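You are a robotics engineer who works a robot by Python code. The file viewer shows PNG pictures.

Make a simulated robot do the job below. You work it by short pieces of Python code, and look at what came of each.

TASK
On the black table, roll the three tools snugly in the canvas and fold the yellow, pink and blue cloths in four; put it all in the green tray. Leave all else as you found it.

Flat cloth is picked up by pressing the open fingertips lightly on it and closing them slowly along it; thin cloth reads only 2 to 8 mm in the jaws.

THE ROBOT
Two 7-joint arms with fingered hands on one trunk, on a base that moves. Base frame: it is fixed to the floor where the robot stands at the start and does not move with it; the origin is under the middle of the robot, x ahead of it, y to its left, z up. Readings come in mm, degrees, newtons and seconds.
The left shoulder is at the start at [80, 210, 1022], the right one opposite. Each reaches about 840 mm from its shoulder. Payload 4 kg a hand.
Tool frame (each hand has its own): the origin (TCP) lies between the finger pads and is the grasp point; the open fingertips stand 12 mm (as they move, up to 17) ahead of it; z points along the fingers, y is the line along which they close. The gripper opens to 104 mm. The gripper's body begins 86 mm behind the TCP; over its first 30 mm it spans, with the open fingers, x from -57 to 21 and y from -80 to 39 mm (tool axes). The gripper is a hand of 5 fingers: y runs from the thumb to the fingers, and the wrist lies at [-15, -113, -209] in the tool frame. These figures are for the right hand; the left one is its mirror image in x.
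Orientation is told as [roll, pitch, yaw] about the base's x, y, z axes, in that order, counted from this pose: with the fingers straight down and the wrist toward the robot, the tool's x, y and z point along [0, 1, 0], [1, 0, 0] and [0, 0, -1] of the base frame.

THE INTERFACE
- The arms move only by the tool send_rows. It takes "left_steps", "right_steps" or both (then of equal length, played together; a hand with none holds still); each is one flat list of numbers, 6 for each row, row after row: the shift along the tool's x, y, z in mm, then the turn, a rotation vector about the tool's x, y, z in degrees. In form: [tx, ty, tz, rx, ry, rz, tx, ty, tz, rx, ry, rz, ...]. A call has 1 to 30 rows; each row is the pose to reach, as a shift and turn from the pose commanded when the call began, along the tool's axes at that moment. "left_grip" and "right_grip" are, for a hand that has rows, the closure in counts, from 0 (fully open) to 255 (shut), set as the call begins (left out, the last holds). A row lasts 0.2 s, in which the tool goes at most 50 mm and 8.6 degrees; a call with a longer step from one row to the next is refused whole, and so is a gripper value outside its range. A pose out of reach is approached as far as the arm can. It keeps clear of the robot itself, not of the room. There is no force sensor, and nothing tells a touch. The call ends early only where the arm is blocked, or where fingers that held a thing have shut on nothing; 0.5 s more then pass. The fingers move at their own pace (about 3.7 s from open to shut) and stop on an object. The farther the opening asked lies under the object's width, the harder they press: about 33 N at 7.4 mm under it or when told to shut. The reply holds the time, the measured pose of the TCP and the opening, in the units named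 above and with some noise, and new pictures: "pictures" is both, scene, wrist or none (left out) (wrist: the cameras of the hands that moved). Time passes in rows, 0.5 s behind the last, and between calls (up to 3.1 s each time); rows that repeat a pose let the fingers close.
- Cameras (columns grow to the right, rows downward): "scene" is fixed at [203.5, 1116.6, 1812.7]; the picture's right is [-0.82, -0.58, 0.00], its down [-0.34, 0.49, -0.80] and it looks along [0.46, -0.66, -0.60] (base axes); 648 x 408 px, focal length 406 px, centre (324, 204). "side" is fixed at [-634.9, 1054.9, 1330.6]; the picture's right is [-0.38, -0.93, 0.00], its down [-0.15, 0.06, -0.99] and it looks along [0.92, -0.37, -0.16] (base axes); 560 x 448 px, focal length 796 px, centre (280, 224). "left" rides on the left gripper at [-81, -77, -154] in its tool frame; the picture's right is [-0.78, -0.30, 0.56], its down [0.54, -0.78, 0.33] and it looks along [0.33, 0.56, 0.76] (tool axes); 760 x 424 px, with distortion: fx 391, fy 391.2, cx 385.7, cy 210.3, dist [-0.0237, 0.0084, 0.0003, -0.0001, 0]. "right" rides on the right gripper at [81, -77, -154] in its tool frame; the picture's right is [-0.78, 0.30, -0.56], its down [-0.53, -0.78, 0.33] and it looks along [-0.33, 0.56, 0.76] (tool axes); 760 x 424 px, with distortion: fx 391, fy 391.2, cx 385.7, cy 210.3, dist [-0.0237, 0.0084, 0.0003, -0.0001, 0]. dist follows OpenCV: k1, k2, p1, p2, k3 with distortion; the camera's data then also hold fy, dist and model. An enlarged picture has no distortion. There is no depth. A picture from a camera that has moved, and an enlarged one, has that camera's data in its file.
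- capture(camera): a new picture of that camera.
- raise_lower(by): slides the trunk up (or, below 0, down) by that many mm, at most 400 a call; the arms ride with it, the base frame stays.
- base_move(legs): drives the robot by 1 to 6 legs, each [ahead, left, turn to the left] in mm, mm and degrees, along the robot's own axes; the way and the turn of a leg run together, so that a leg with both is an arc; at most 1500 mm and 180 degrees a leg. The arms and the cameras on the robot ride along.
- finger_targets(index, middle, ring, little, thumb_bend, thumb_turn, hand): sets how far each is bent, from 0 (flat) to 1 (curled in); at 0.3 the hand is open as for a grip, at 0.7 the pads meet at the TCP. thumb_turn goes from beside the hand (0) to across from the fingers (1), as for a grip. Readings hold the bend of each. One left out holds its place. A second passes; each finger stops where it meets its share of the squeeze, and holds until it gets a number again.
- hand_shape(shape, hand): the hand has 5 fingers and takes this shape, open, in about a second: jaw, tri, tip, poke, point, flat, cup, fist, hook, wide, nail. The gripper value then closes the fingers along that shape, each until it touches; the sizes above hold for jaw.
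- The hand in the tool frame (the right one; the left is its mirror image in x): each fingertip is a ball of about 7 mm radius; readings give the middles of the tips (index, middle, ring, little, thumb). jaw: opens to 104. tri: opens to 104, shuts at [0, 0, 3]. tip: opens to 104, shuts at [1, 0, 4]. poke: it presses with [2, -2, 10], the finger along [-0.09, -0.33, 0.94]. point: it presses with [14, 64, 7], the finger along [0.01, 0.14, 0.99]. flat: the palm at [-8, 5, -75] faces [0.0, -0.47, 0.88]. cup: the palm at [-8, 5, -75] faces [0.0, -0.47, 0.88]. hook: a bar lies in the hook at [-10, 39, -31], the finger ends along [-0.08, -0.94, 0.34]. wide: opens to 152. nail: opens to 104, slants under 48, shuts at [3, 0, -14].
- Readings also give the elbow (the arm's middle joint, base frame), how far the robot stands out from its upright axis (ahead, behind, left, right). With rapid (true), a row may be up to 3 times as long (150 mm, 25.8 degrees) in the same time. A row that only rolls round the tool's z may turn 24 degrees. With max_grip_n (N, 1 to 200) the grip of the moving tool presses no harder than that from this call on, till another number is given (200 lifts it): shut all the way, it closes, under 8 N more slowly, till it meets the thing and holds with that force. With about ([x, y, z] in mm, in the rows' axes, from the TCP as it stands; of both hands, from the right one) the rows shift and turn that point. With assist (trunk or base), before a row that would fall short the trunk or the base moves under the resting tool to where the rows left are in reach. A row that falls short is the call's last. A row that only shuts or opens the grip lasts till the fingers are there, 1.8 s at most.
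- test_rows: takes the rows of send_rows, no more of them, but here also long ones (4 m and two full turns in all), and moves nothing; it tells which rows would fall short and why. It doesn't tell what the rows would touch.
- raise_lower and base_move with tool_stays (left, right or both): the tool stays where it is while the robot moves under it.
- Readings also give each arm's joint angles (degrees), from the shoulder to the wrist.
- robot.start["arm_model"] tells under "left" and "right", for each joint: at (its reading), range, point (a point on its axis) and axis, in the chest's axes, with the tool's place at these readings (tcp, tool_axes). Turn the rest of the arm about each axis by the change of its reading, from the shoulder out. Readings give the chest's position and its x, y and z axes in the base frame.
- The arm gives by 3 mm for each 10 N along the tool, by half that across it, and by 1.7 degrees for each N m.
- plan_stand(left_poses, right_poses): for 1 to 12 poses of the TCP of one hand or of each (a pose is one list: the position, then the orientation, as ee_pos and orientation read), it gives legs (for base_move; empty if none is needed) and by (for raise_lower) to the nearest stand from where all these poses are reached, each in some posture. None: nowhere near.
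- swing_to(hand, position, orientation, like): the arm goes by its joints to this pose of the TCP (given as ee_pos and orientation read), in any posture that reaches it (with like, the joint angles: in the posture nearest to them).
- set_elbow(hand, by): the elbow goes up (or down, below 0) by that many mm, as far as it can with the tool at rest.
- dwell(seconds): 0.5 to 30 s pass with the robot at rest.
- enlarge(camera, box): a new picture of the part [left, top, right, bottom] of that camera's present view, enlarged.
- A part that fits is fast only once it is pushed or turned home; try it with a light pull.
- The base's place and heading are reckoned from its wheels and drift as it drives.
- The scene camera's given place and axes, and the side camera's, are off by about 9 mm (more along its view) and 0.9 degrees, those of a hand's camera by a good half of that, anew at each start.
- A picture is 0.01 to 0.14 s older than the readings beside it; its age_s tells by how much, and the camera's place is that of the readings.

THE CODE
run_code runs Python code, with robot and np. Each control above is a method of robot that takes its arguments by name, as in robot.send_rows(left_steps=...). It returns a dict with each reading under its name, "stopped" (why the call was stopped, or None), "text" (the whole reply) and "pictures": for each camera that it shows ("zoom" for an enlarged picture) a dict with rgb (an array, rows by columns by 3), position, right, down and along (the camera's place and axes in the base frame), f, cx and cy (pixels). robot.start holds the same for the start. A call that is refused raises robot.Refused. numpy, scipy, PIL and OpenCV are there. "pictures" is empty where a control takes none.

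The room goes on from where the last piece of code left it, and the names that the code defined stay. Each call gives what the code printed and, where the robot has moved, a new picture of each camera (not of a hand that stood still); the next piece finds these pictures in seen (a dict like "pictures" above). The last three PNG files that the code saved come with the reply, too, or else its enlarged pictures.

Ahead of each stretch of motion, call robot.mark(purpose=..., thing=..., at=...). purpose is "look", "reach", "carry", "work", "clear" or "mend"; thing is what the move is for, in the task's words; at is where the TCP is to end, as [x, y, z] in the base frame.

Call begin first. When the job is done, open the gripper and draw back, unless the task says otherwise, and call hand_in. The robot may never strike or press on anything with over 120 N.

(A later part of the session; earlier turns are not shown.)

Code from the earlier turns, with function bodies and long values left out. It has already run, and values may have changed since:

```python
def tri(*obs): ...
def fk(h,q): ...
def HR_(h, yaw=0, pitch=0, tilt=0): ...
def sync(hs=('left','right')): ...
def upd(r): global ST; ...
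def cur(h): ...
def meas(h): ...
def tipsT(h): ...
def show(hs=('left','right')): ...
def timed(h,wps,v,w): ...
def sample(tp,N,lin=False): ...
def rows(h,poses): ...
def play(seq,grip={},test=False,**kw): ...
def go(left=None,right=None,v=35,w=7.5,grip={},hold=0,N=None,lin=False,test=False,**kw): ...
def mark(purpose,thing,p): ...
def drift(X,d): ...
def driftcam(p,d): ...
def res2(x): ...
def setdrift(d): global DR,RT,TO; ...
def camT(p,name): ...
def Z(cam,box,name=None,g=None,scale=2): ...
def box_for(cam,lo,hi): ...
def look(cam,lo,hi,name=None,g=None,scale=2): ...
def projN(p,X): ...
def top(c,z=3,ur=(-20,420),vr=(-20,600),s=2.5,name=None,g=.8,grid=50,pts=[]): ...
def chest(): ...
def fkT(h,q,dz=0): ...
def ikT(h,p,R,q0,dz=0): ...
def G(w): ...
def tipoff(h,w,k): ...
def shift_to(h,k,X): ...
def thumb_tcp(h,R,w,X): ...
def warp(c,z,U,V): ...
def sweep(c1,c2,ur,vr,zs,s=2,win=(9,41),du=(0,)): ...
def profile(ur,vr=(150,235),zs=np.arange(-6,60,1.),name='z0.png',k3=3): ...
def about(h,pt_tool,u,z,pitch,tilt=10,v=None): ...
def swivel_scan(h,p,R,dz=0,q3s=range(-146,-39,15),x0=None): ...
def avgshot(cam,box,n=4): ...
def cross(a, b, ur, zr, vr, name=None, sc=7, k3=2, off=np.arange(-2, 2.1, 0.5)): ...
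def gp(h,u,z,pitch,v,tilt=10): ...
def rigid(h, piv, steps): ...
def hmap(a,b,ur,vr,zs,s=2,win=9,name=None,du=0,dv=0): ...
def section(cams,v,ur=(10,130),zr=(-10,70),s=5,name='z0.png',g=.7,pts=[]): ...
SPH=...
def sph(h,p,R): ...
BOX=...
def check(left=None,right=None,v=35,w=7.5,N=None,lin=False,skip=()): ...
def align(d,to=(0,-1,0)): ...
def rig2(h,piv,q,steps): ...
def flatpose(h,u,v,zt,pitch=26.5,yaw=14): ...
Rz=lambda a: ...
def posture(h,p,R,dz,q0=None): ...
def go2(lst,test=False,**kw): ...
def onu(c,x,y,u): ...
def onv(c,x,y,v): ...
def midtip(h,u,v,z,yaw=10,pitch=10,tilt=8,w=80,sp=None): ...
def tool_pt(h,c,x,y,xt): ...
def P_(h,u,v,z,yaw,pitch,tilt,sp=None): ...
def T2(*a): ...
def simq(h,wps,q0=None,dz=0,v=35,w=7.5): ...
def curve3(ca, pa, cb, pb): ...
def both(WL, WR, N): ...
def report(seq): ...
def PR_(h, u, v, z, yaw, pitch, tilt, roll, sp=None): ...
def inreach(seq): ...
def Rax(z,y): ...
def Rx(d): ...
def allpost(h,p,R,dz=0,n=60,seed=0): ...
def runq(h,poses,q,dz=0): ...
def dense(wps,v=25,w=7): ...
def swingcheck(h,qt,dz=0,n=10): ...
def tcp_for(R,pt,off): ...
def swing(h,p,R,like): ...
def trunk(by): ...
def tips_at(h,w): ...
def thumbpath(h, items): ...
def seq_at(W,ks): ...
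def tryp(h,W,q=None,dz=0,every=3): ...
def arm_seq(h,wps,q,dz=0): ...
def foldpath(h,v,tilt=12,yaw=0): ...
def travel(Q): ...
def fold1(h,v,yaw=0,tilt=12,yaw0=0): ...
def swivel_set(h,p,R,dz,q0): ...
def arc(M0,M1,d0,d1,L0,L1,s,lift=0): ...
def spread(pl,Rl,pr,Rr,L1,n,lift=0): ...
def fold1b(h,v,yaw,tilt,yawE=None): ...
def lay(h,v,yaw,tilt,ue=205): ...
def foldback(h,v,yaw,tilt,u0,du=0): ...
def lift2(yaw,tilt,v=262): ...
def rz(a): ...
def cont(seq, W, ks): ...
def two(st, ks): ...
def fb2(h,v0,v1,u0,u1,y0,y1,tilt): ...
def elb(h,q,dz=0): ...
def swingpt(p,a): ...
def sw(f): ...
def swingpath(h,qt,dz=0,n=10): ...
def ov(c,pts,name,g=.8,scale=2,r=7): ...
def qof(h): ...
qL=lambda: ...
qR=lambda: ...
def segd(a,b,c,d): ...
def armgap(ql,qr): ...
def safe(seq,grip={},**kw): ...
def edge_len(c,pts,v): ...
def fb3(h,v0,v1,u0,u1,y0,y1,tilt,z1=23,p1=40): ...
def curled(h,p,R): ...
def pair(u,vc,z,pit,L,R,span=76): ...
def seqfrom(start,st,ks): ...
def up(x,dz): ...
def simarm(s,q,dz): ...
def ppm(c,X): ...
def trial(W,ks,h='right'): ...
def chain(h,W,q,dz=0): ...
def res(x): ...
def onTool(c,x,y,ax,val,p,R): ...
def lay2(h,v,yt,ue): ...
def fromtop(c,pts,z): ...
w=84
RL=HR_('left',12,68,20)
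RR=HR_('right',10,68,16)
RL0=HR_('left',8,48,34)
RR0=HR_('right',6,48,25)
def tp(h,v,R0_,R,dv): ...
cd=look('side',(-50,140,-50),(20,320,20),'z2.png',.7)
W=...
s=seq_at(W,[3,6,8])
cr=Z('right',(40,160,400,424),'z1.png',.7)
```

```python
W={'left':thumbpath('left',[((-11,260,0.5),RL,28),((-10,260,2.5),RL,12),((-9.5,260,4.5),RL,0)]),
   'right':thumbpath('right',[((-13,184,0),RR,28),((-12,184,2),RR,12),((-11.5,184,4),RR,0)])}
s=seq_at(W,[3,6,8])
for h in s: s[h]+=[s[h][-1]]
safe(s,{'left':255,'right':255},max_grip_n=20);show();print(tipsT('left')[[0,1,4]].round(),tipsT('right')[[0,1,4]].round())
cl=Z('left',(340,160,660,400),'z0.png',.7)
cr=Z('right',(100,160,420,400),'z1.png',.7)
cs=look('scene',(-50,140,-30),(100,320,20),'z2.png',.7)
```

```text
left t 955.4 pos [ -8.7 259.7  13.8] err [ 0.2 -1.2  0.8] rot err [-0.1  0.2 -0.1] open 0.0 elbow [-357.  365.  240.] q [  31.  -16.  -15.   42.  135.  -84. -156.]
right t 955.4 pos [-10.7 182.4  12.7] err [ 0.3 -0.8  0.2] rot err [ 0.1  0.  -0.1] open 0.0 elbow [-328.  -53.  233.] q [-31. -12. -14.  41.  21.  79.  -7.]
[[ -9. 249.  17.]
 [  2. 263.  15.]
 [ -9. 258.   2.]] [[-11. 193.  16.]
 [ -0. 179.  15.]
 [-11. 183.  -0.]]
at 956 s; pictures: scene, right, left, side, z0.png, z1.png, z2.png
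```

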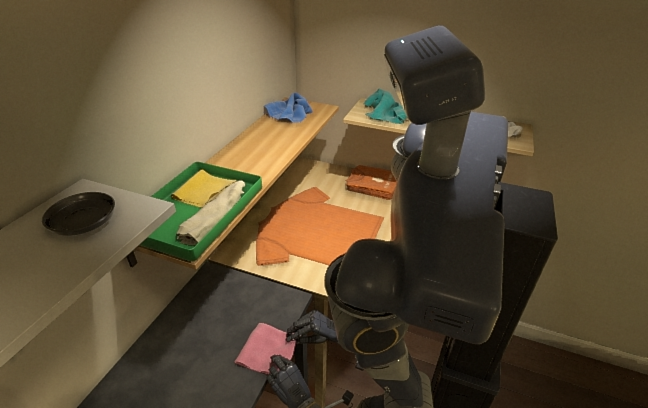

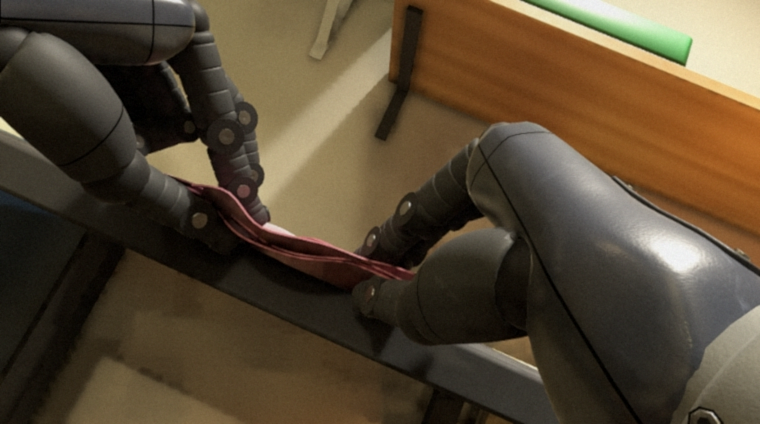

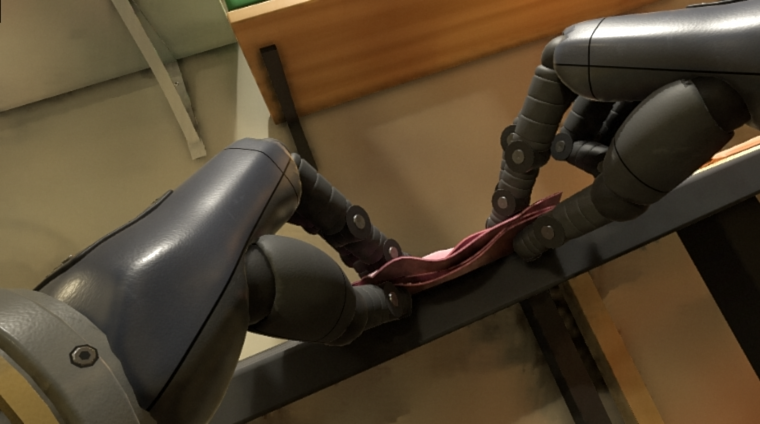

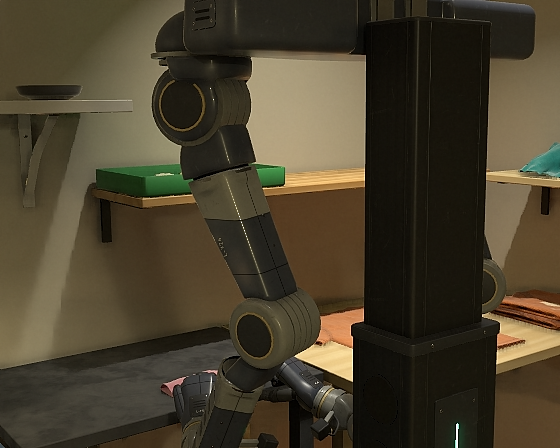

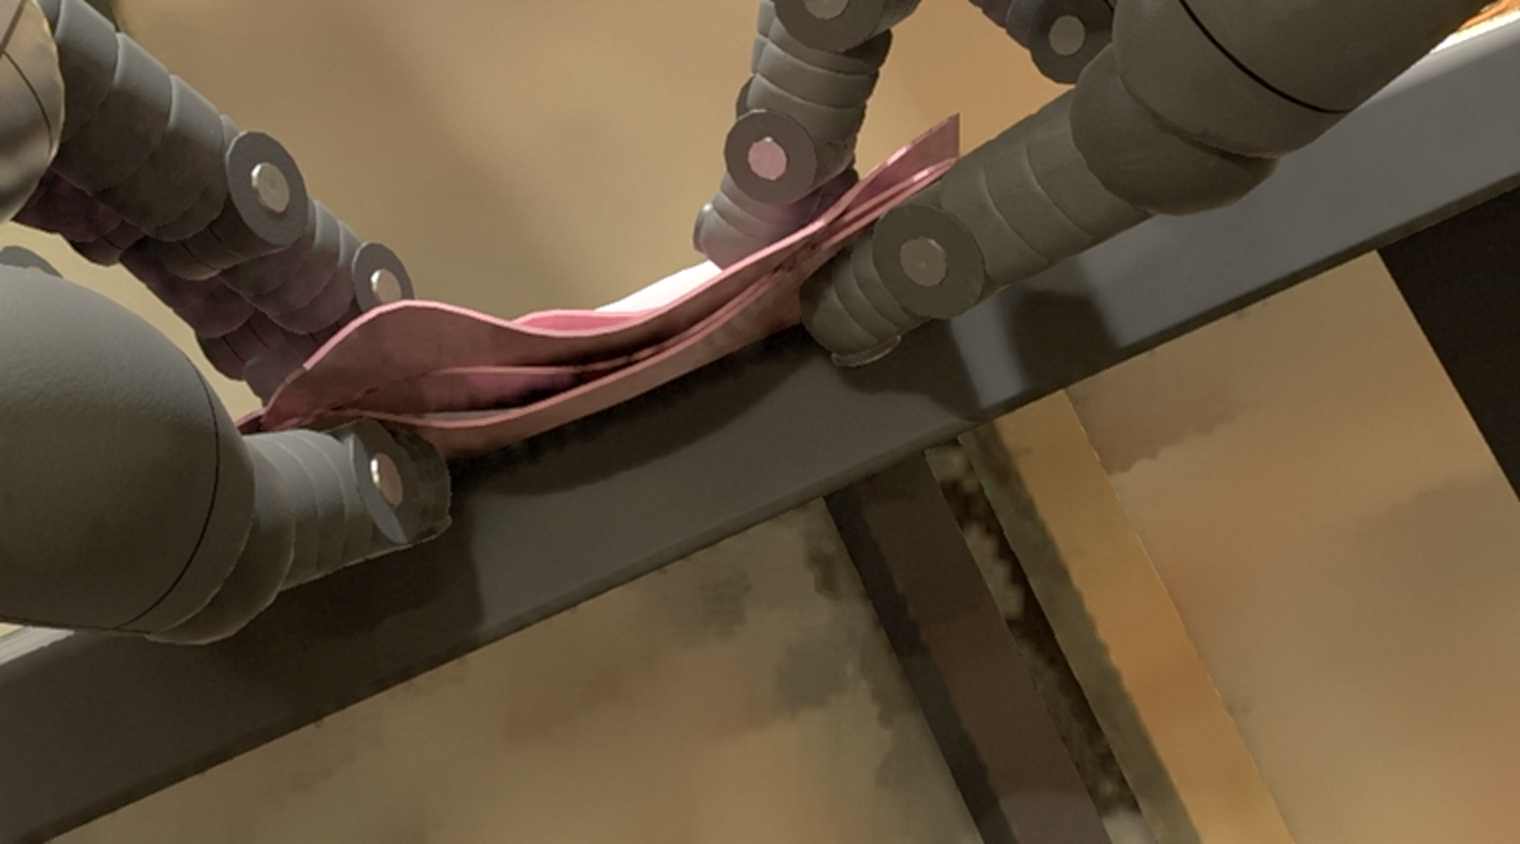

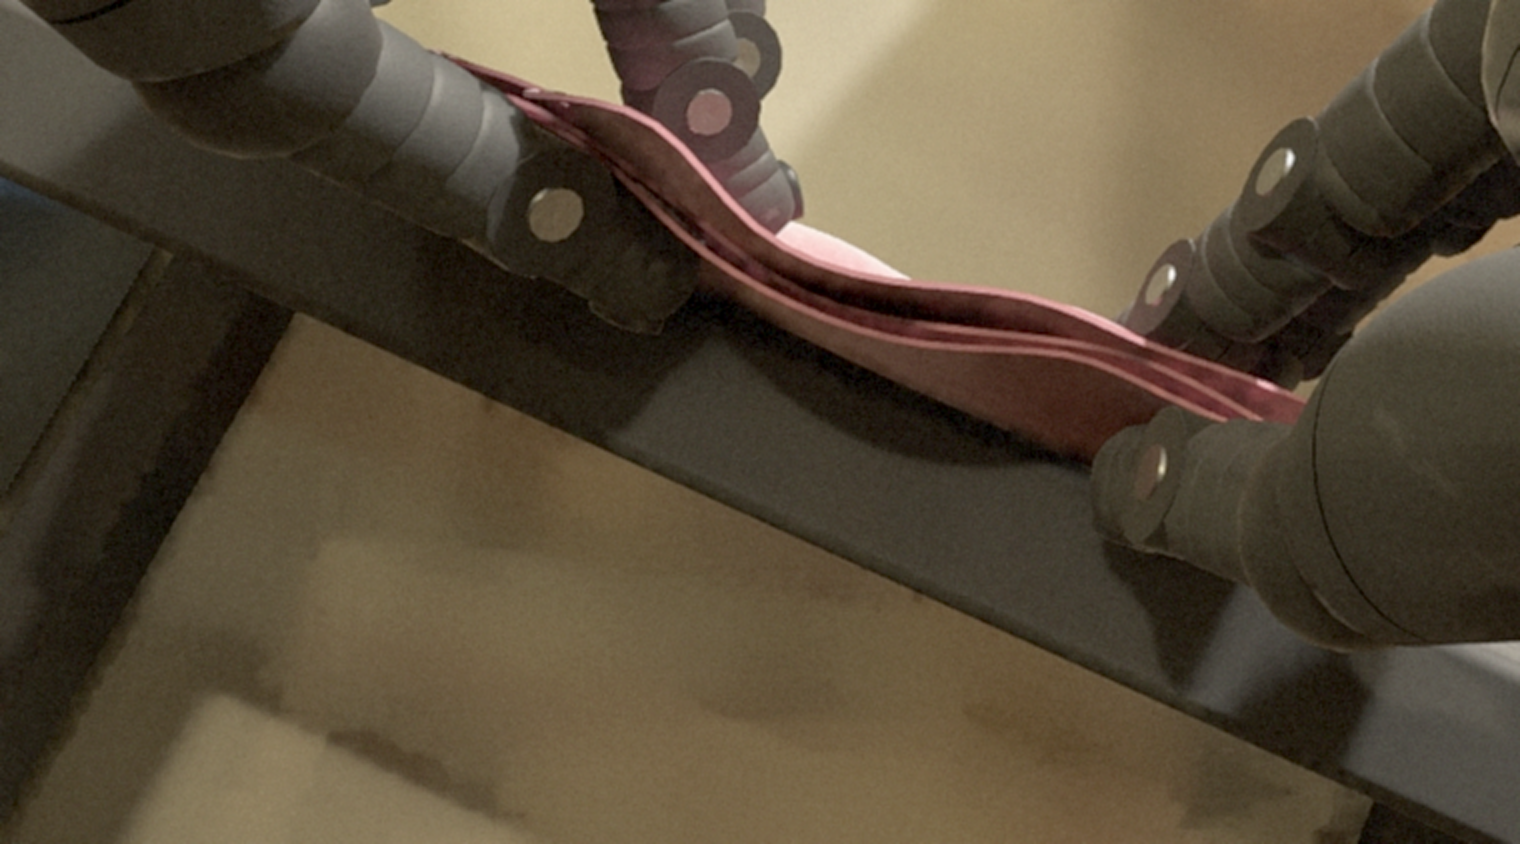

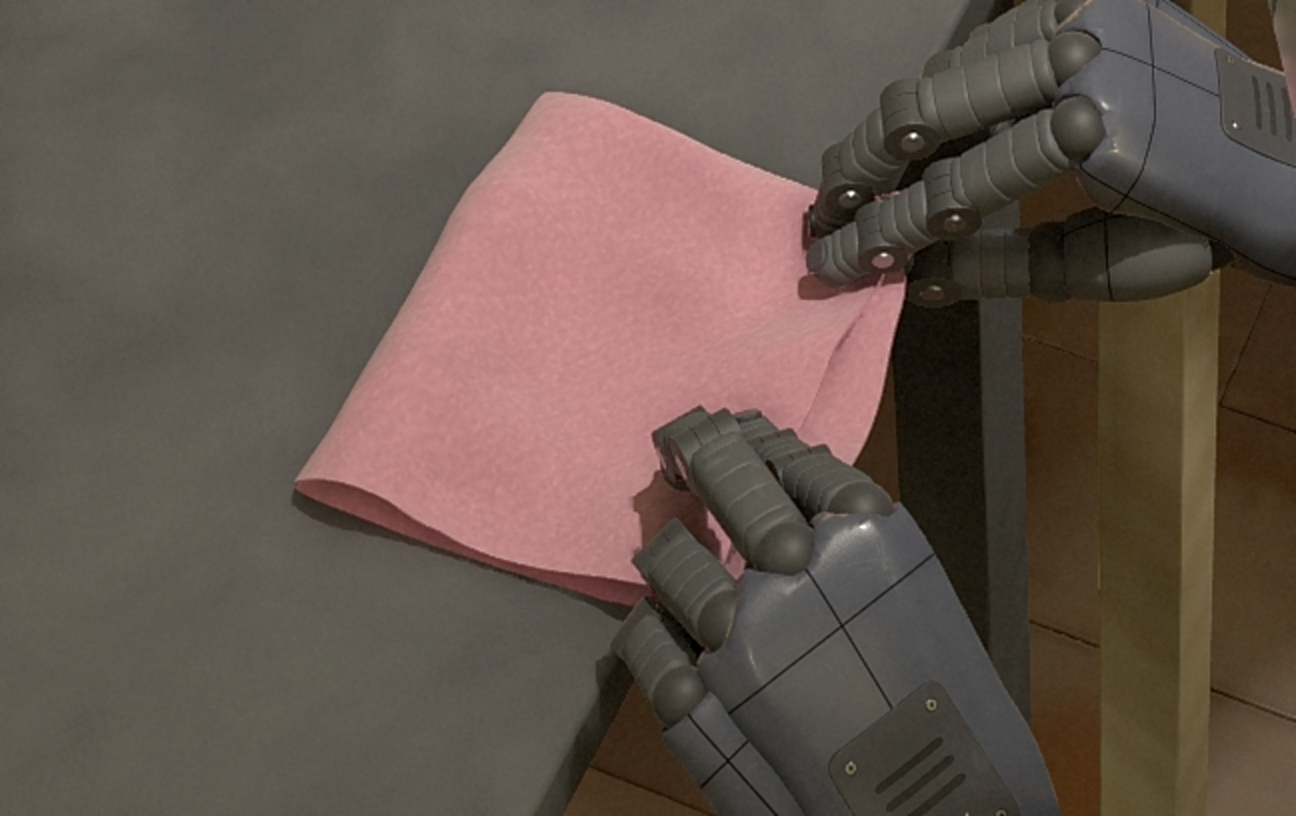

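```python
print(BOX)
SP=77.5
Lo,Ro=(10,30),(13,23)
st1=[pair(0,222,70,56,(12,25),(12,20),SP),pair(15,220,140,42,Lo,Ro,SP),pair(35,215,215,30,Lo,Ro,SP)]
s1=two(st1,[4,8,12]);report(s1);q=simarm(s1,{'left':qL(),'right':qR()},0);print(inreach(s1))
for vc,LT,RT_ in[(172,(12,23),(11,17)),(176,(10,18),(13,22)),(180,(8,15),(14,26))]:
    st2=[pair(65,185,412,29,(10,27),(12,23),SP),pair(108,vc-12,514,29,LT,RT_,SP),pair(240,vc-4,524,29,LT,RT_,SP),pair(338,vc,503,30,LT,RT_,SP),pair(352,vc,466,30,LT,RT_,SP),
     pair(324,vc,453,35,LT,RT_,SP),pair(291,vc,428,41,LT,RT_,SP),pair(268,vc,393,46,LT,RT_,SP)]
    s2=seqfrom(up(st1[-1],80),st2,[5,10,15,19,22,25,27,30]);print(vc);report(s2);simarm(s2,q,80)
```

```text
{'shelf': ((159, -665, 330), (400, 295, 349)), 'tray': ((159, -29, 349), (380, 292, 388)), 'wall': ((400, -900, -800), (500, 900, 1500)), 'upper': ((163, 308, 510), (400, 900, 528)), 'table': ((0, -600, -26), (400, 590, -1)), 'cab': ((0, 590, -800), (400, 1000, 60)), 'shelf2': ((-500, -770, 330), (102, -558, 349))}
rows 12 span 77 78 {'hands': (52, 0, (0, 0)), 'ltable': (35, 0, 8), 'rtable': (38, 0, 8)}
   left (21, np.float64(0.0), 88, 14) [ 12. -28. -10. 122.  55. -43. -37.] [-424.  381.  268.]
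   right (23, np.float64(0.0), 229, 10) [-31. -27.   8. 124.  18. -27.   6.] [-397.  -88.  264.]
True
172
rows 30 span 77 78 {'hands': (44, 15, (0, 0)), 'lupper': (-42, 23, 4), 'lwall': (16, 21, 8), 'rwall': (19, 21, 9), 'ltray': (-14, 29, 11), 'rtray': (-14, 29, 11), 'lshelf': (24, 29, 11), 'rshelf': (25, 29, 11)}
   left (12, np.float64(0.0), 119, 9) [ 10.  21. -27.  92.  36. -28.  -9.] [-179.  438.  317.]
   right (8, np.float64(0.0), 218, 9) [-19.  17.  19.  97.  37. -38. -27.] [-201.   21.  310.]
176
rows 30 span 78 78 {'hands': (44, 15, (0, 0)), 'lupper': (-33, 24, 4), 'rwall': (16, 21, 8), 'lwall': (19, 21, 9), 'ltray': (-14, 29, 11), 'rtray': (-14, 29, 11), 'lshelf': (25, 29, 11), 'rshelf': (24, 29, 11)}
   left (11, np.float64(0.0), 119, 10) [  7.  20. -27.  95.  16. -28.   6.] [-184.  432.  315.]
   right (9, np.float64(0.0), 218, 9) [-19.  19.  22.  94.  49. -44. -36.] [-190.   26.  313.]
180
rows 30 span 78 78 {'hands': (44, 9, (0, 0)), 'lupper': (-25, 24, 4), 'rwall': (13, 21, 8), 'lwall': (21, 21, 9), 'ltray': (-14, 29, 11), 'rtray': (-14, 29, 11), 'lshelf': (25, 29, 11), 'rshelf': (24, 29, 11)}
   left (11, np.float64(0.0), 119, 10) [  4.  19. -26.  96.   2. -29.  17.] [-187.  428.  314.]
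   right (9, np.float64(0.0), 218, 9) [-19.  21.  25.  91.  55. -48. -41.] [-182.   29.  316.]
at 956 s; pictures: scene, side
```

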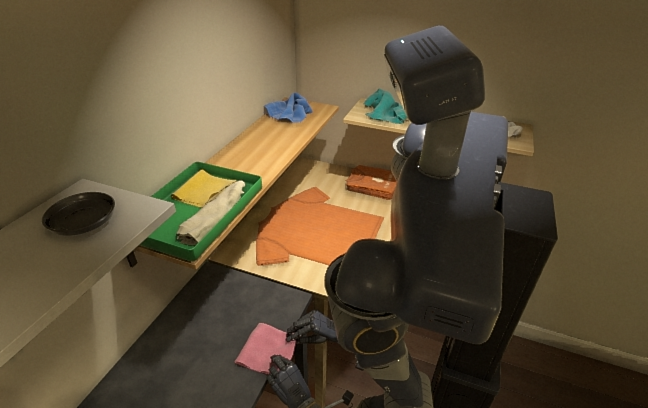

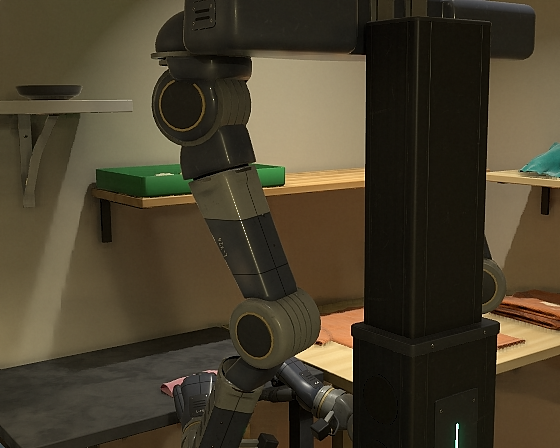

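```python
print(SPH)
import itertools
def clear(seq):
    res={}
    for a,b in zip(seq['left'],seq['right']):
        S={'left':sph('left',*a),'right':sph('right',*b)}
        D=np.linalg.norm(S['left'][0][:,None]-S['right'][0][None],axis=2)-S['left'][1][:,None]-S['right'][1][None]
        res['hands']=min(res.get('hands',999),D.min())
        for h in S:
            for k in('upper','wall'):
                lo,hi=BOX[k]
                dd=np.linalg.norm(np.maximum(np.maximum(np.array(lo)-S[h][0],S[h][0]-np.array(hi)),0),axis=1)-S[h][1]
                res[h[0]+k]=min(res.get(h[0]+k,999),dd.min())
    return {k:round(v) for k,v in res.items()}
out=[]
for vc,ly,lt,ry,rt in itertools.product([172],[-12,-6,0,6,12],[0,6,12,18],[12,20,28],[22,30,38]):
    LT,RT_=(ly,lt),(ry,rt)
    st2=[pair(108,vc-12,514,29,LT,RT_,SP),pair(240,vc-4,524,29,LT,RT_,SP),pair(338,vc,503,30,LT,RT_,SP),pair(352,vc,466,30,LT,RT_,SP),
     pair(324,vc,453,35,LT,RT_,SP),pair(291,vc,428,41,LT,RT_,SP),pair(268,vc,393,46,LT,RT_,SP)]
    c=clear({'left':[a for a,b in st2],'right':[b for a,b in st2]})
    out.append((min(c['hands'],c['lupper'],c['rwall']+8),LT,RT_,c))
out.sort(key=lambda x:-x[0])
for o in out[:25]: print(o)
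```

```text
[[  81.  -77. -154.   24.]
 [  85.  -90. -180.   16.]
 [  45.  -80. -155.   12.]
 [ -15. -113. -209.   48.]
 [ -15.  -80. -148.   42.]
 [ -15.  -45. -115.   38.]
 [ -15.   -5. -100.   36.]
 [ -17.   15.  -70.   34.]
 [ -35.   15.  -50.   24.]
 [  -5.   28.  -45.   22.]
 [   3.  -45.  -70.   22.]
 [   0.  -35.  -30.   14.]
 [   0.   15.  -12.   16.]]
(16, (-12, 18), (12, 38), {'hands': 31, 'lupper': 26, 'lwall': 26, 'rupper': 164, 'rwall': 8})
(16, (-6, 12), (12, 38), {'hands': 29, 'lupper': 25, 'lwall': 25, 'rupper': 164, 'rwall': 8})
(16, (0, 6), (12, 38), {'hands': 27, 'lupper': 25, 'lwall': 24, 'rupper': 164, 'rwall': 8})
(16, (6, 0), (12, 38), {'hands': 27, 'lupper': 25, 'lwall': 24, 'rupper': 164, 'rwall': 8})
(14, (-12, 12), (12, 38), {'hands': 14, 'lupper': 31, 'lwall': 26, 'rupper': 164, 'rwall': 8})
(13, (-12, 18), (20, 30), {'hands': 28, 'lupper': 26, 'lwall': 26, 'rupper': 162, 'rwall': 5})
(13, (-6, 12), (20, 30), {'hands': 26, 'lupper': 25, 'lwall': 25, 'rupper': 162, 'rwall': 5})
(13, (0, 6), (20, 30), {'hands': 24, 'lupper': 25, 'lwall': 24, 'rupper': 162, 'rwall': 5})
(13, (6, 0), (20, 30), {'hands': 25, 'lupper': 25, 'lwall': 24, 'rupper': 162, 'rwall': 5})
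(12, (-6, 6), (12, 38), {'hands': 12, 'lupper': 34, 'lwall': 25, 'rupper': 164, 'rwall': 8})
(12, (0, 0), (12, 38), {'hands': 12, 'lupper': 38, 'lwall': 24, 'rupper': 164, 'rwall': 8})
(11, (-12, 12), (20, 30), {'hands': 11, 'lupper': 31, 'lwall': 26, 'rupper': 162, 'rwall': 5})
(11, (-12, 18), (28, 22), {'hands': 25, 'lupper': 26, 'lwall': 26, 'rupper': 159, 'rwall': 3})
(11, (-6, 12), (28, 22), {'hands': 23, 'lupper': 25, 'lwall': 25, 'rupper': 159, 'rwall': 3})
(11, (-6, 18), (12, 30), {'hands': 23, 'lupper': 11, 'lwall': 24, 'rupper': 163, 'rwall': 12})
(11, (-6, 18), (12, 38), {'hands': 46, 'lupper': 11, 'lwall': 24, 'rupper': 164, 'rwall': 8})
(11, (-6, 18), (20, 22), {'hands': 20, 'lupper': 11, 'lwall': 24, 'rupper': 160, 'rwall': 10})
(11, (-6, 18), (20, 30), {'hands': 43, 'lupper': 11, 'lwall': 24, 'rupper': 162, 'rwall': 5})
(11, (-6, 18), (28, 22), {'hands': 40, 'lupper': 11, 'lwall': 24, 'rupper': 159, 'rwall': 3})
(11, (0, 6), (28, 22), {'hands': 22, 'lupper': 25, 'lwall': 24, 'rupper': 159, 'rwall': 3})
(11, (6, 0), (28, 22), {'hands': 22, 'lupper': 25, 'lwall': 24, 'rupper': 159, 'rwall': 3})
(10, (-6, 6), (20, 30), {'hands': 10, 'lupper': 34, 'lwall': 25, 'rupper': 162, 'rwall': 5})
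(10, (0, 0), (20, 30), {'hands': 10, 'lupper': 38, 'lwall': 24, 'rupper': 162, 'rwall': 5})
(10, (0, 12), (12, 30), {'hands': 21, 'lupper': 10, 'lwall': 23, 'rupper': 163, 'rwall': 12})
(10, (0, 12), (12, 38), {'hands': 44, 'lupper': 10, 'lwall': 23, 'rupper': 164, 'rwall': 8})
at 956 s; pictures: none, as the robot has not moved
```

```python
def armclear(h,Q,dz=0):
    # forearm and wrist against the upper shelf
    lo,hi=BOX['upper'];m=999
    return m
def carry2(vc,LT,RT_,dz=0,ut=350):
    mid=lambda a,b:tuple((np.array(a)+np.array(b))/2)
    return [pair(65,185,412,29,mid(Lo,LT),mid(Ro,RT_),SP),pair(108,vc-14,514+dz,29,LT,RT_,SP),pair(240,vc-6,524+dz,30,LT,RT_,SP),pair(336,vc,503+dz,33,LT,RT_,SP),pair(ut,vc,466+dz,34,LT,RT_,SP),
     pair(324,vc,453+dz,37,LT,RT_,SP),pair(291,vc,428+dz,41,LT,RT_,SP),pair(268,vc,393+dz,46,LT,RT_,SP)]
for vc,LT,RT_ in[(172,(2,6),(13,33)),(176,(0,6),(13,35)),(172,(-4,12),(14,32))]:
    st2=carry2(vc,LT,RT_)
    s2=seqfrom(up(st1[-1],80),st2,[5,10,15,19,22,25,27,30]);print(vc);report(s2);simarm(s2,q,80)
    m=runq('left',s2['left'],q['left'],80)
    lo,hi=map(np.array,BOX['upper']);best=[]
    for (p,R),qq in zip(s2['left'],m[4]):
        e=elb('left',qq)+[0,0,80];w=p+R@np.array([15,-113,-209.])
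        pts=np.linspace(w,e,12);best.append(np.linalg.norm(np.maximum(np.maximum(lo-pts,pts-hi),0),axis=1).min())
    print('forearm axis to upper shelf',np.round(best[10:]))
```

```text
172
rows 30 span 77 78 {'hands': (21, 12, (0, 0)), 'lupper': (20, 24, 4), 'rwall': (14, 21, 8), 'lwall': (28, 21, 12), 'ltray': (-13, 29, 11), 'rtray': (-14, 29, 11), 'lshelf': (26, 29, 11), 'rshelf': (22, 29, 11)}
   left (7, np.float64(0.0), 113, 14) [  3.  23. -39.  95. -35. -43.  50.] [-163.  430.  322.]
   right (12, np.float64(0.0), 218, 9) [-19.  24.  32.  87.  62. -55. -45.] [-169.   38.  321.]
forearm axis to upper shelf [228. 213. 194. 173. 154. 135. 114.  95.  84.  74.  65.  61.  62.  68.  77.  89. 105. 118. 131. 142.]
176
rows 30 span 77 78 {'hands': (21, 9, (0, 0)), 'lupper': (21, 24, 4), 'rwall': (12, 21, 8), 'lwall': (28, 21, 12), 'ltray': (-13, 29, 11), 'rtray': (-16, 29, 4), 'lshelf': (26, 29, 11), 'rshelf': (22, 29, 11)}
   left (5, np.float64(0.0), 112, 14) [  4.  24. -41.  95. -38. -46.  54.] [-160.  433.  323.]
   right (12, np.float64(0.0), 218, 9) [-20.  24.  33.  86.  64. -57. -46.] [-166.   40.  322.]
forearm axis to upper shelf [227. 213. 194. 174. 155. 136. 115.  97.  85.  75.  66.  63.  64.  71.  81.  93. 108. 121. 134. 145.]
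172
rows 30 span 77 78 {'hands': (21, 9, (0, 0)), 'lupper': (20, 22, 4), 'rwall': (13, 21, 8), 'lwall': (28, 21, 12), 'ltray': (-14, 29, 11), 'rtray': (-14, 29, 11), 'lshelf': (25, 29, 11), 'rshelf': (22, 29, 11)}
   left (7, np.float64(0.0), 112, 14) [  4.  24. -41.  94. -38. -44.  58.] [-163.  433.  322.]
   right (12, np.float64(0.0), 218, 9) [-19.  24.  32.  87.  62. -56. -46.] [-168.   38.  321.]
forearm axis to upper shelf [230. 216. 196. 175. 155. 136. 114.  96.  83.  73.  65.  61.  62.  69.  78.  92. 108. 121. 134. 146.]
at 956 s; pictures: none, as the robot has not moved
```

```python
def extra(seq):
    B={'rim':((157,-30,349),(167,293,391)),'roll':((185,0,354),(250,255,384)),'rimL':((160,288,349),(380,295,391)),'rimR':((160,-31,349),(380,-24,391)),'rimB':((377,-30,349),(386,293,391))}
    res={}
    for h in seq:
        for i,a in enumerate(seq[h]):
            S=sph(h,*a)
            for k,(lo,hi) in B.items():
                dd=np.linalg.norm(np.maximum(np.maximum(np.array(lo)-S[0],S[0]-np.array(hi)),0),axis=1)-S[1]
                if dd.min()<res.get(h[0]+k,(30,))[0]: res[h[0]+k]=(round(dd.min()),i,int(dd.argmin()))
    print(res)
def carry2(vc,LT,RT_,LE,RE,dz=0,ut=351,pe=43):
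    mid=lambda a,b,f=.5:tuple(np.array(a)*(1-f)+np.array(b)*f)
    return [pair(65,185,412,29,mid(Lo,LT),mid(Ro,RT_),SP),pair(108,vc-14,514+dz,29,LT,RT_,SP),pair(240,vc-6,524+dz,30,LT,RT_,SP),pair(336,vc-2,503+dz,33,LT,RT_,SP),pair(ut,vc,466+dz,34,LT,RT_,SP),
     pair(324,vc,453+dz,36,LT,RT_,SP),pair(291,vc,428+dz,39,mid(LT,LE,.3),mid(RT_,RE,.3),SP),pair(268,vc,393+dz,pe,LE,RE,SP)]
for vc,LT,RT_,LE,RE in[(45,(12,23),(11,17),(12,23),(11,17)),(170,(0,6),(13,35),(0,6),(13,35)),(170,(0,6),(13,35),(4,11),(13,28))]:
    st2=carry2(vc,LT,RT_,LE,RE,pe=46 if vc==45 else 42)
    s2=seqfrom(up(st1[-1],80),st2,[5,10,15,19,22,25,27,30]);print(vc);report(s2);extra(s2)
    print(sph('right',*st2[-1][1])[0][[3,4,5,10,11]].round().tolist())
```

```text
45
rows 30 span 77 78 {'hands': (44, 10, (0, 0)), 'lwall': (20, 21, 8), 'rwall': (24, 21, 9), 'lupper': (43, 24, 3), 'ltray': (-14, 29, 11), 'rtray': (-14, 29, 11), 'lshelf': (24, 29, 11), 'rshelf': (25, 29, 11)}
{'lroll': (-11, 29, 11), 'lrim': (-2, 29, 4), 'rrimR': (-5, 29, 10), 'rroll': (-2, 29, 11), 'rrim': (9, 29, 10)}
[[67.0, -110.0, 448.0], [128.0, -80.0, 431.0], [172.0, -61.0, 434.0], [193.0, -26.0, 408.0], [226.0, -11.0, 388.0]]
170
rows 30 span 77 78 {'hands': (21, 9, (0, 0)), 'lupper': (27, 24, 4), 'rwall': (11, 21, 8), 'lwall': (27, 21, 12), 'ltray': (-10, 29, 11), 'rtray': (-14, 29, 11), 'lshelf': (29, 29, 11), 'rshelf': (25, 29, 11)}
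{'lroll': (-6, 29, 11), 'lrim': (10, 29, 10), 'rroll': (-10, 29, 11), 'rrim': (-10, 29, 4), 'rrimR': (2, 29, 4)}
[[110.0, -41.0, 438.0], [158.0, 6.0, 423.0], [197.0, 35.0, 427.0], [205.0, 78.0, 407.0], [231.0, 105.0, 388.0]]
170
rows 30 span 77 78 {'hands': (21, 9, (0, 0)), 'lupper': (24, 25, 4), 'rwall': (11, 21, 8), 'lwall': (27, 21, 12), 'ltray': (-11, 29, 11), 'rtray': (-13, 29, 11), 'lshelf': (28, 29, 11), 'rshelf': (26, 29, 11)}
{'lroll': (-7, 29, 11), 'lrim': (10, 29, 10), 'lrimL': (26, 29, 5), 'rroll': (-9, 29, 11), 'rrim': (-1, 29, 4), 'rrimR': (18, 29, 4)}
[[96.0, -23.0, 449.0], [148.0, 19.0, 431.0], [189.0, 44.0, 433.0], [201.0, 85.0, 410.0], [229.0, 108.0, 389.0]]
at 956 s; pictures: none, as the robot has not moved
```

```python
mark('carry','pink cloth to the green tray',(268,170,398))
safe(s1);trunk(80);show()
clf=Z('left',(260,160,660,424),'z0.png',.8);crf=Z('right',(100,160,500,424),'z1.png',.8)
cd=look('side',(0,130,160),(80,310,330))
cs=look('scene',(150,-40,349),(400,300,391));top(cs,362,(140,410),(-60,320),3,'z2.png',grid=20)
```

```text
left t 961.0 pos [ 35.7 253.5 295.1] err [ 0.7 -0.3  0.1] rot err [-0.3  0.1  0.3] open 0.0 elbow [-425.  411.  347.] q [  1. -28.  -4. 122.  54. -39. -32.]
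right t 961.0 pos [ 35.5 174.7 293.8] err [ 0.5 -1.5 -1.2] rot err [-0.2  0.1 -0.1] open 0.0 elbow [-398.  -86.  346.] q [-31. -28.   8. 124.  19. -27.   5.]
at 961 s; pictures: scene, right, left, side, z0.png, z1.png, z2.png
```

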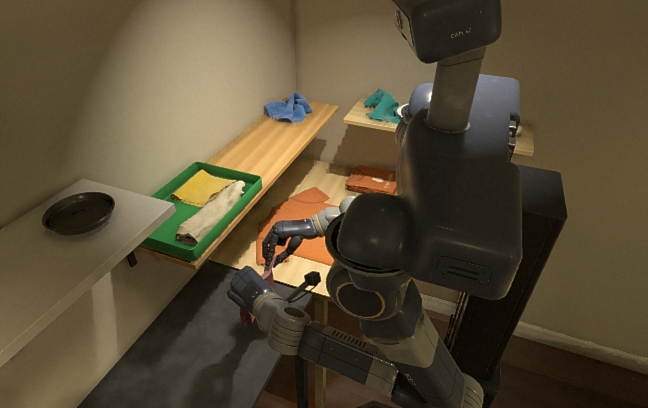

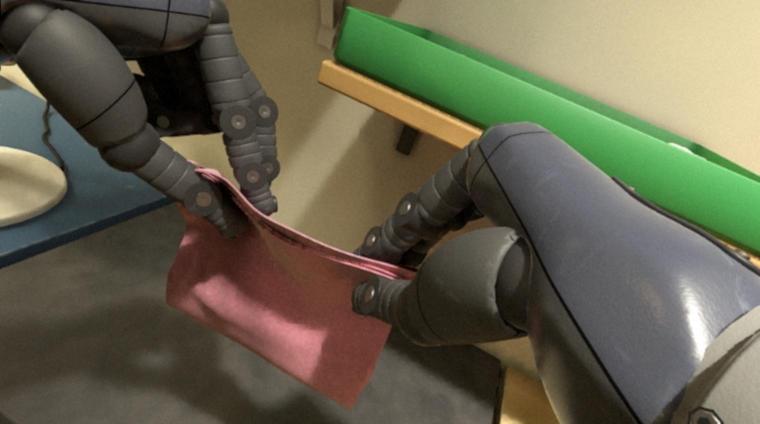

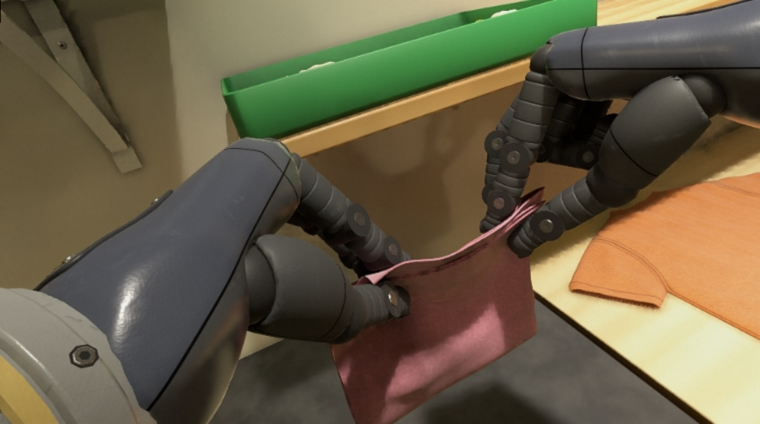

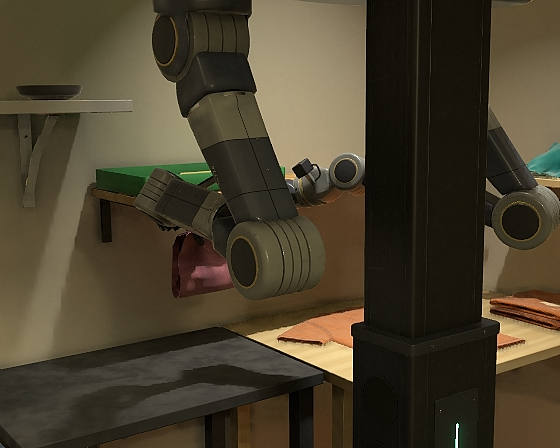

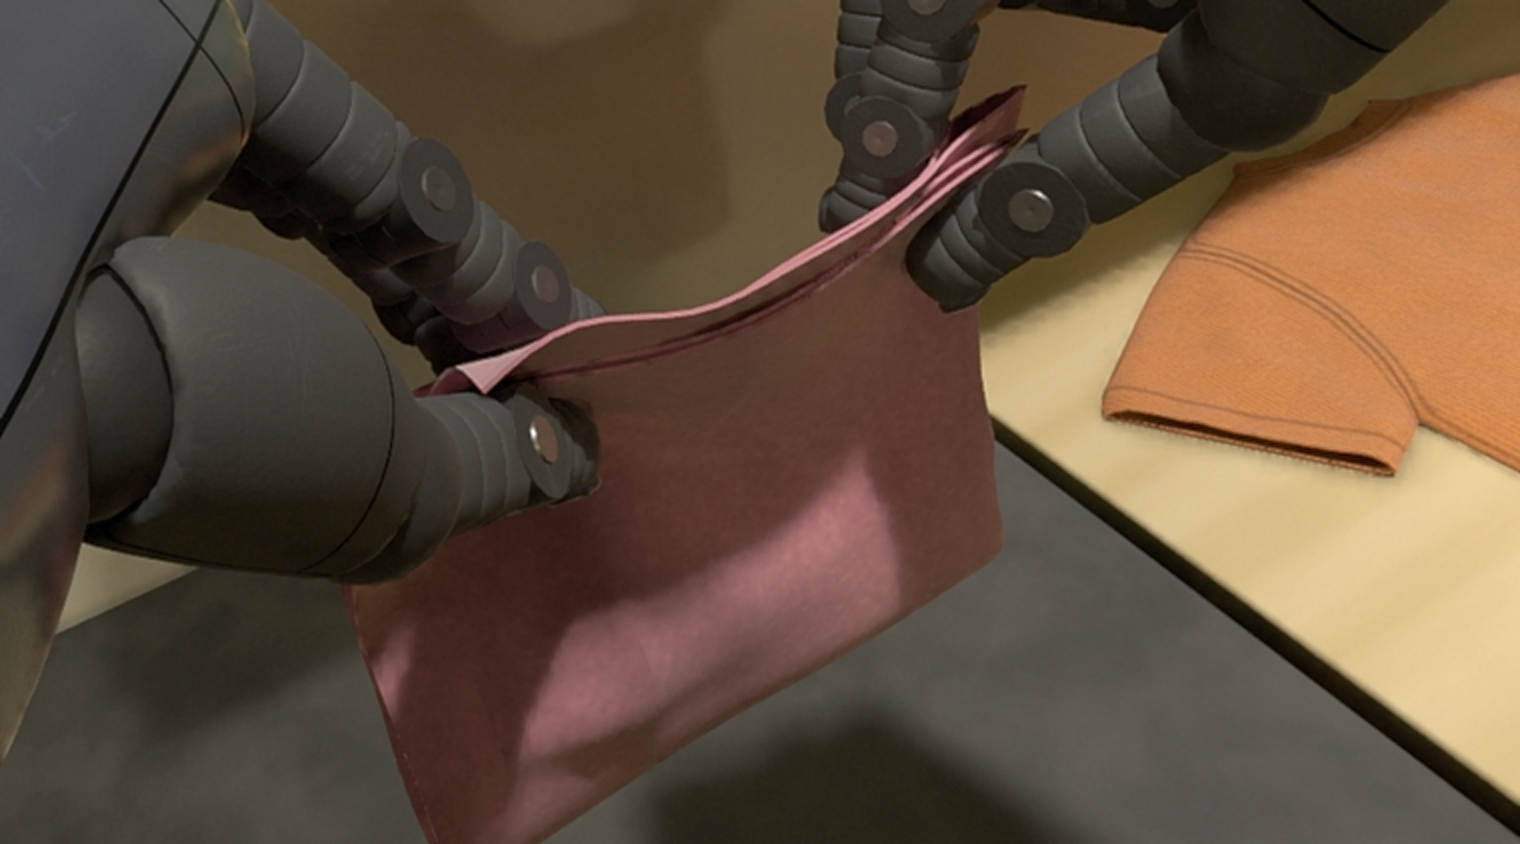

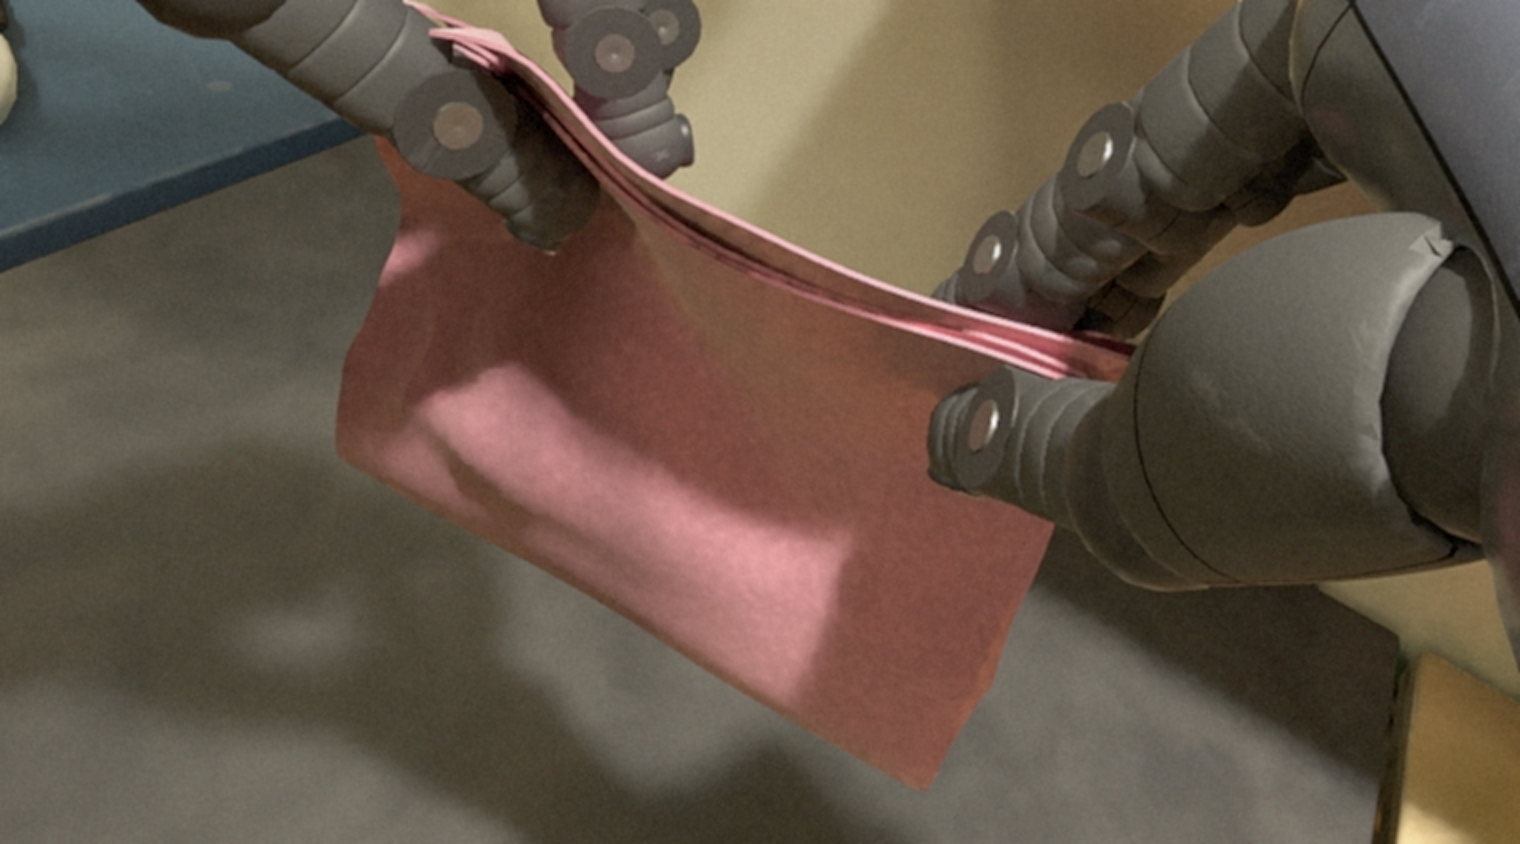

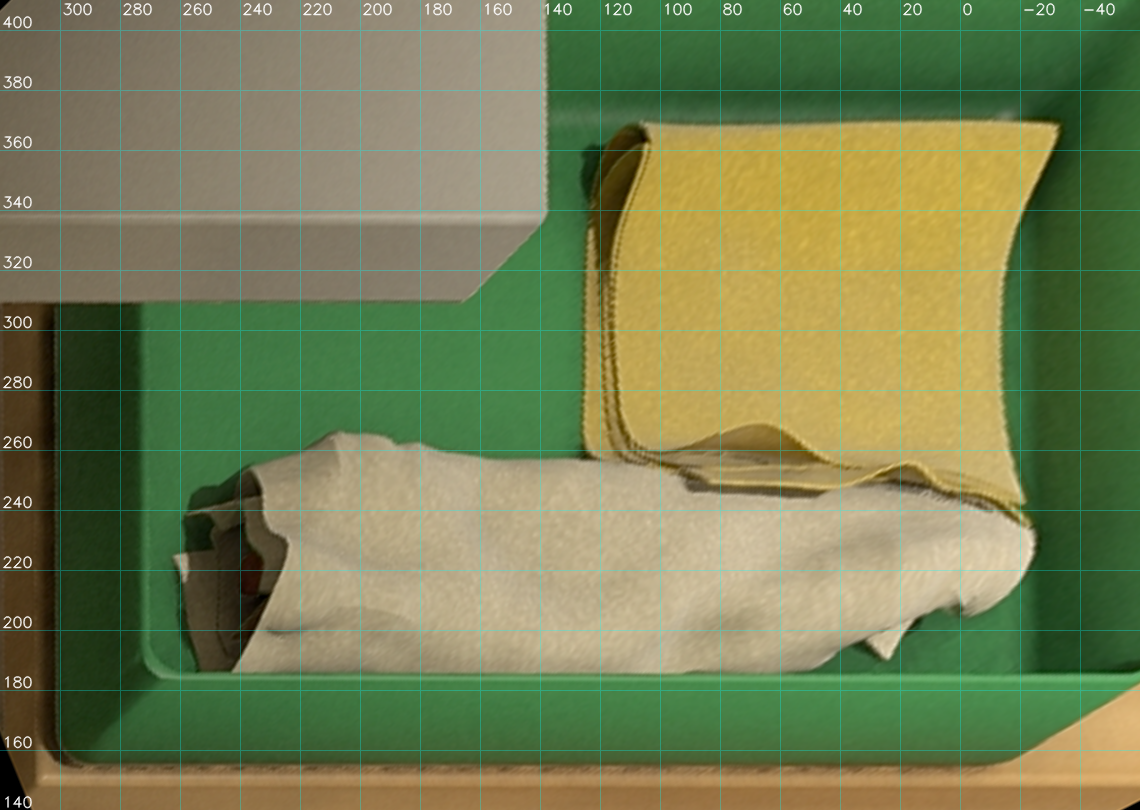

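```python
clw=Z('left',(0,0,760,424));cd=look('side',(0,130,160),(80,310,330),'z0.png',.7)
mid=(meas('left')[0]+meas('right')[0])/2
br,e2=T2((crf,925,790),(clf,1001,548));print(br-mid,e2)
print(np.array(curve3(crf,[(340,458),(500,548),(700,660)],clf,[(450,900),(540,840),(700,735),(850,640),(1001,548)]))[:,:3]-mid)
cs0=robot.capture(camera='side')['pictures']['side'];cs0=camT(cs0,'side')
print(tri((crf,340/2,458/2),(cs0,180,297))[0]-mid,tri((crf,340/2,458/2),(cs0,180,297))[1])
```

```text
[  7.1 -54.9 -98.9] [1.0, 1.0]
[[  -1.7   79.3  -99. ]
 [  27.    58.9 -135.7]
 [  51.1   12.4 -163.5]]
[  -1.2   79.7 -104.2] [3.0, 3.0]
at 961 s; pictures: z0.png
```

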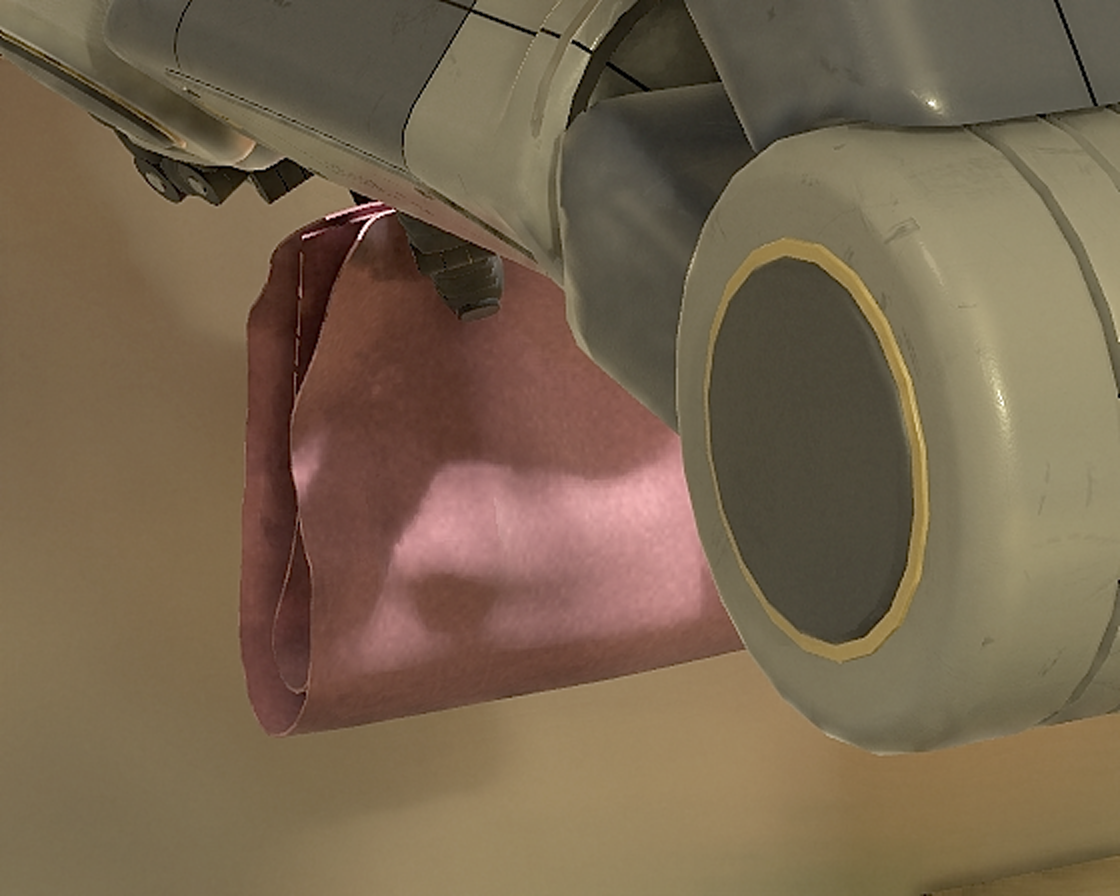

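```python
vc=173;LT,RT_,LE,RE=(0,6),(13,34),(3,10),(13,28)
mid=lambda a,b,f=.5:tuple(np.array(a)*(1-f)+np.array(b)*f)
st2=[pair(65,190,412,29,mid(Lo,LT),mid(Ro,RT_),SP),pair(108,vc-10,512,29,LT,RT_,SP),pair(240,vc-6,522,30,LT,RT_,SP),pair(336,vc-2,501,33,LT,RT_,SP),pair(351,vc,460,34,LT,RT_,SP),
     pair(325,vc,448,36,LT,RT_,SP),pair(293,vc,426,39,mid(LT,LE,.3),mid(RT_,RE,.3),SP),pair(270,vc,398,42,LE,RE,SP)]
s=two(st2,[5,10,15,19,22,25,27,30]);report(s);extra(s);simarm(s,{'left':qL(),'right':qR()},0);print(inreach(s))
m=runq('left',s['left'],qL(),0);lo,hi=map(np.array,BOX['upper']);best=[]
for (p,R),qq in zip(s['left'],m[4]):
    e=elb('left',qq);w=p+R@np.array([15,-113,-209.]);pts=np.linspace(w,e,12);d=np.linalg.norm(np.maximum(np.maximum(lo-pts,pts-hi),0),axis=1);best.append((round(d.min()),int(d.argmin())))
print(best[14:])
```

```text
rows 30 span 77 78 {'hands': (18, 9, (0, 0)), 'lupper': (22, 25, 4), 'rwall': (12, 21, 8), 'lwall': (27, 21, 12), 'ltray': (-5, 29, 11), 'rtray': (-8, 29, 11), 'lshelf': (34, 29, 11), 'rshelf': (31, 29, 11)}
{'lroll': (-1, 29, 11), 'lrim': (15, 29, 10), 'rroll': (-4, 29, 11), 'rrim': (4, 29, 4), 'rrimR': (23, 29, 4)}
   left (7, np.float64(0.0), 136, 14) [  0.  24. -31.  96. -20. -43.  38.] [-160.  424.  322.]
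   right (12, np.float64(0.0), 218, 9) [-20.  24.  29.  91.  50. -54. -35.] [-167.   38.  321.]
True
[(158, 3), (138, 3), (117, 3), (99, 3), (87, 2), (77, 2), (68, 2), (64, 1), (66, 1), (72, 1), (81, 0), (89, 0), (101, 0), (108, 0), (115, 0), (121, 0)]
at 961 s; pictures: scene, side
```

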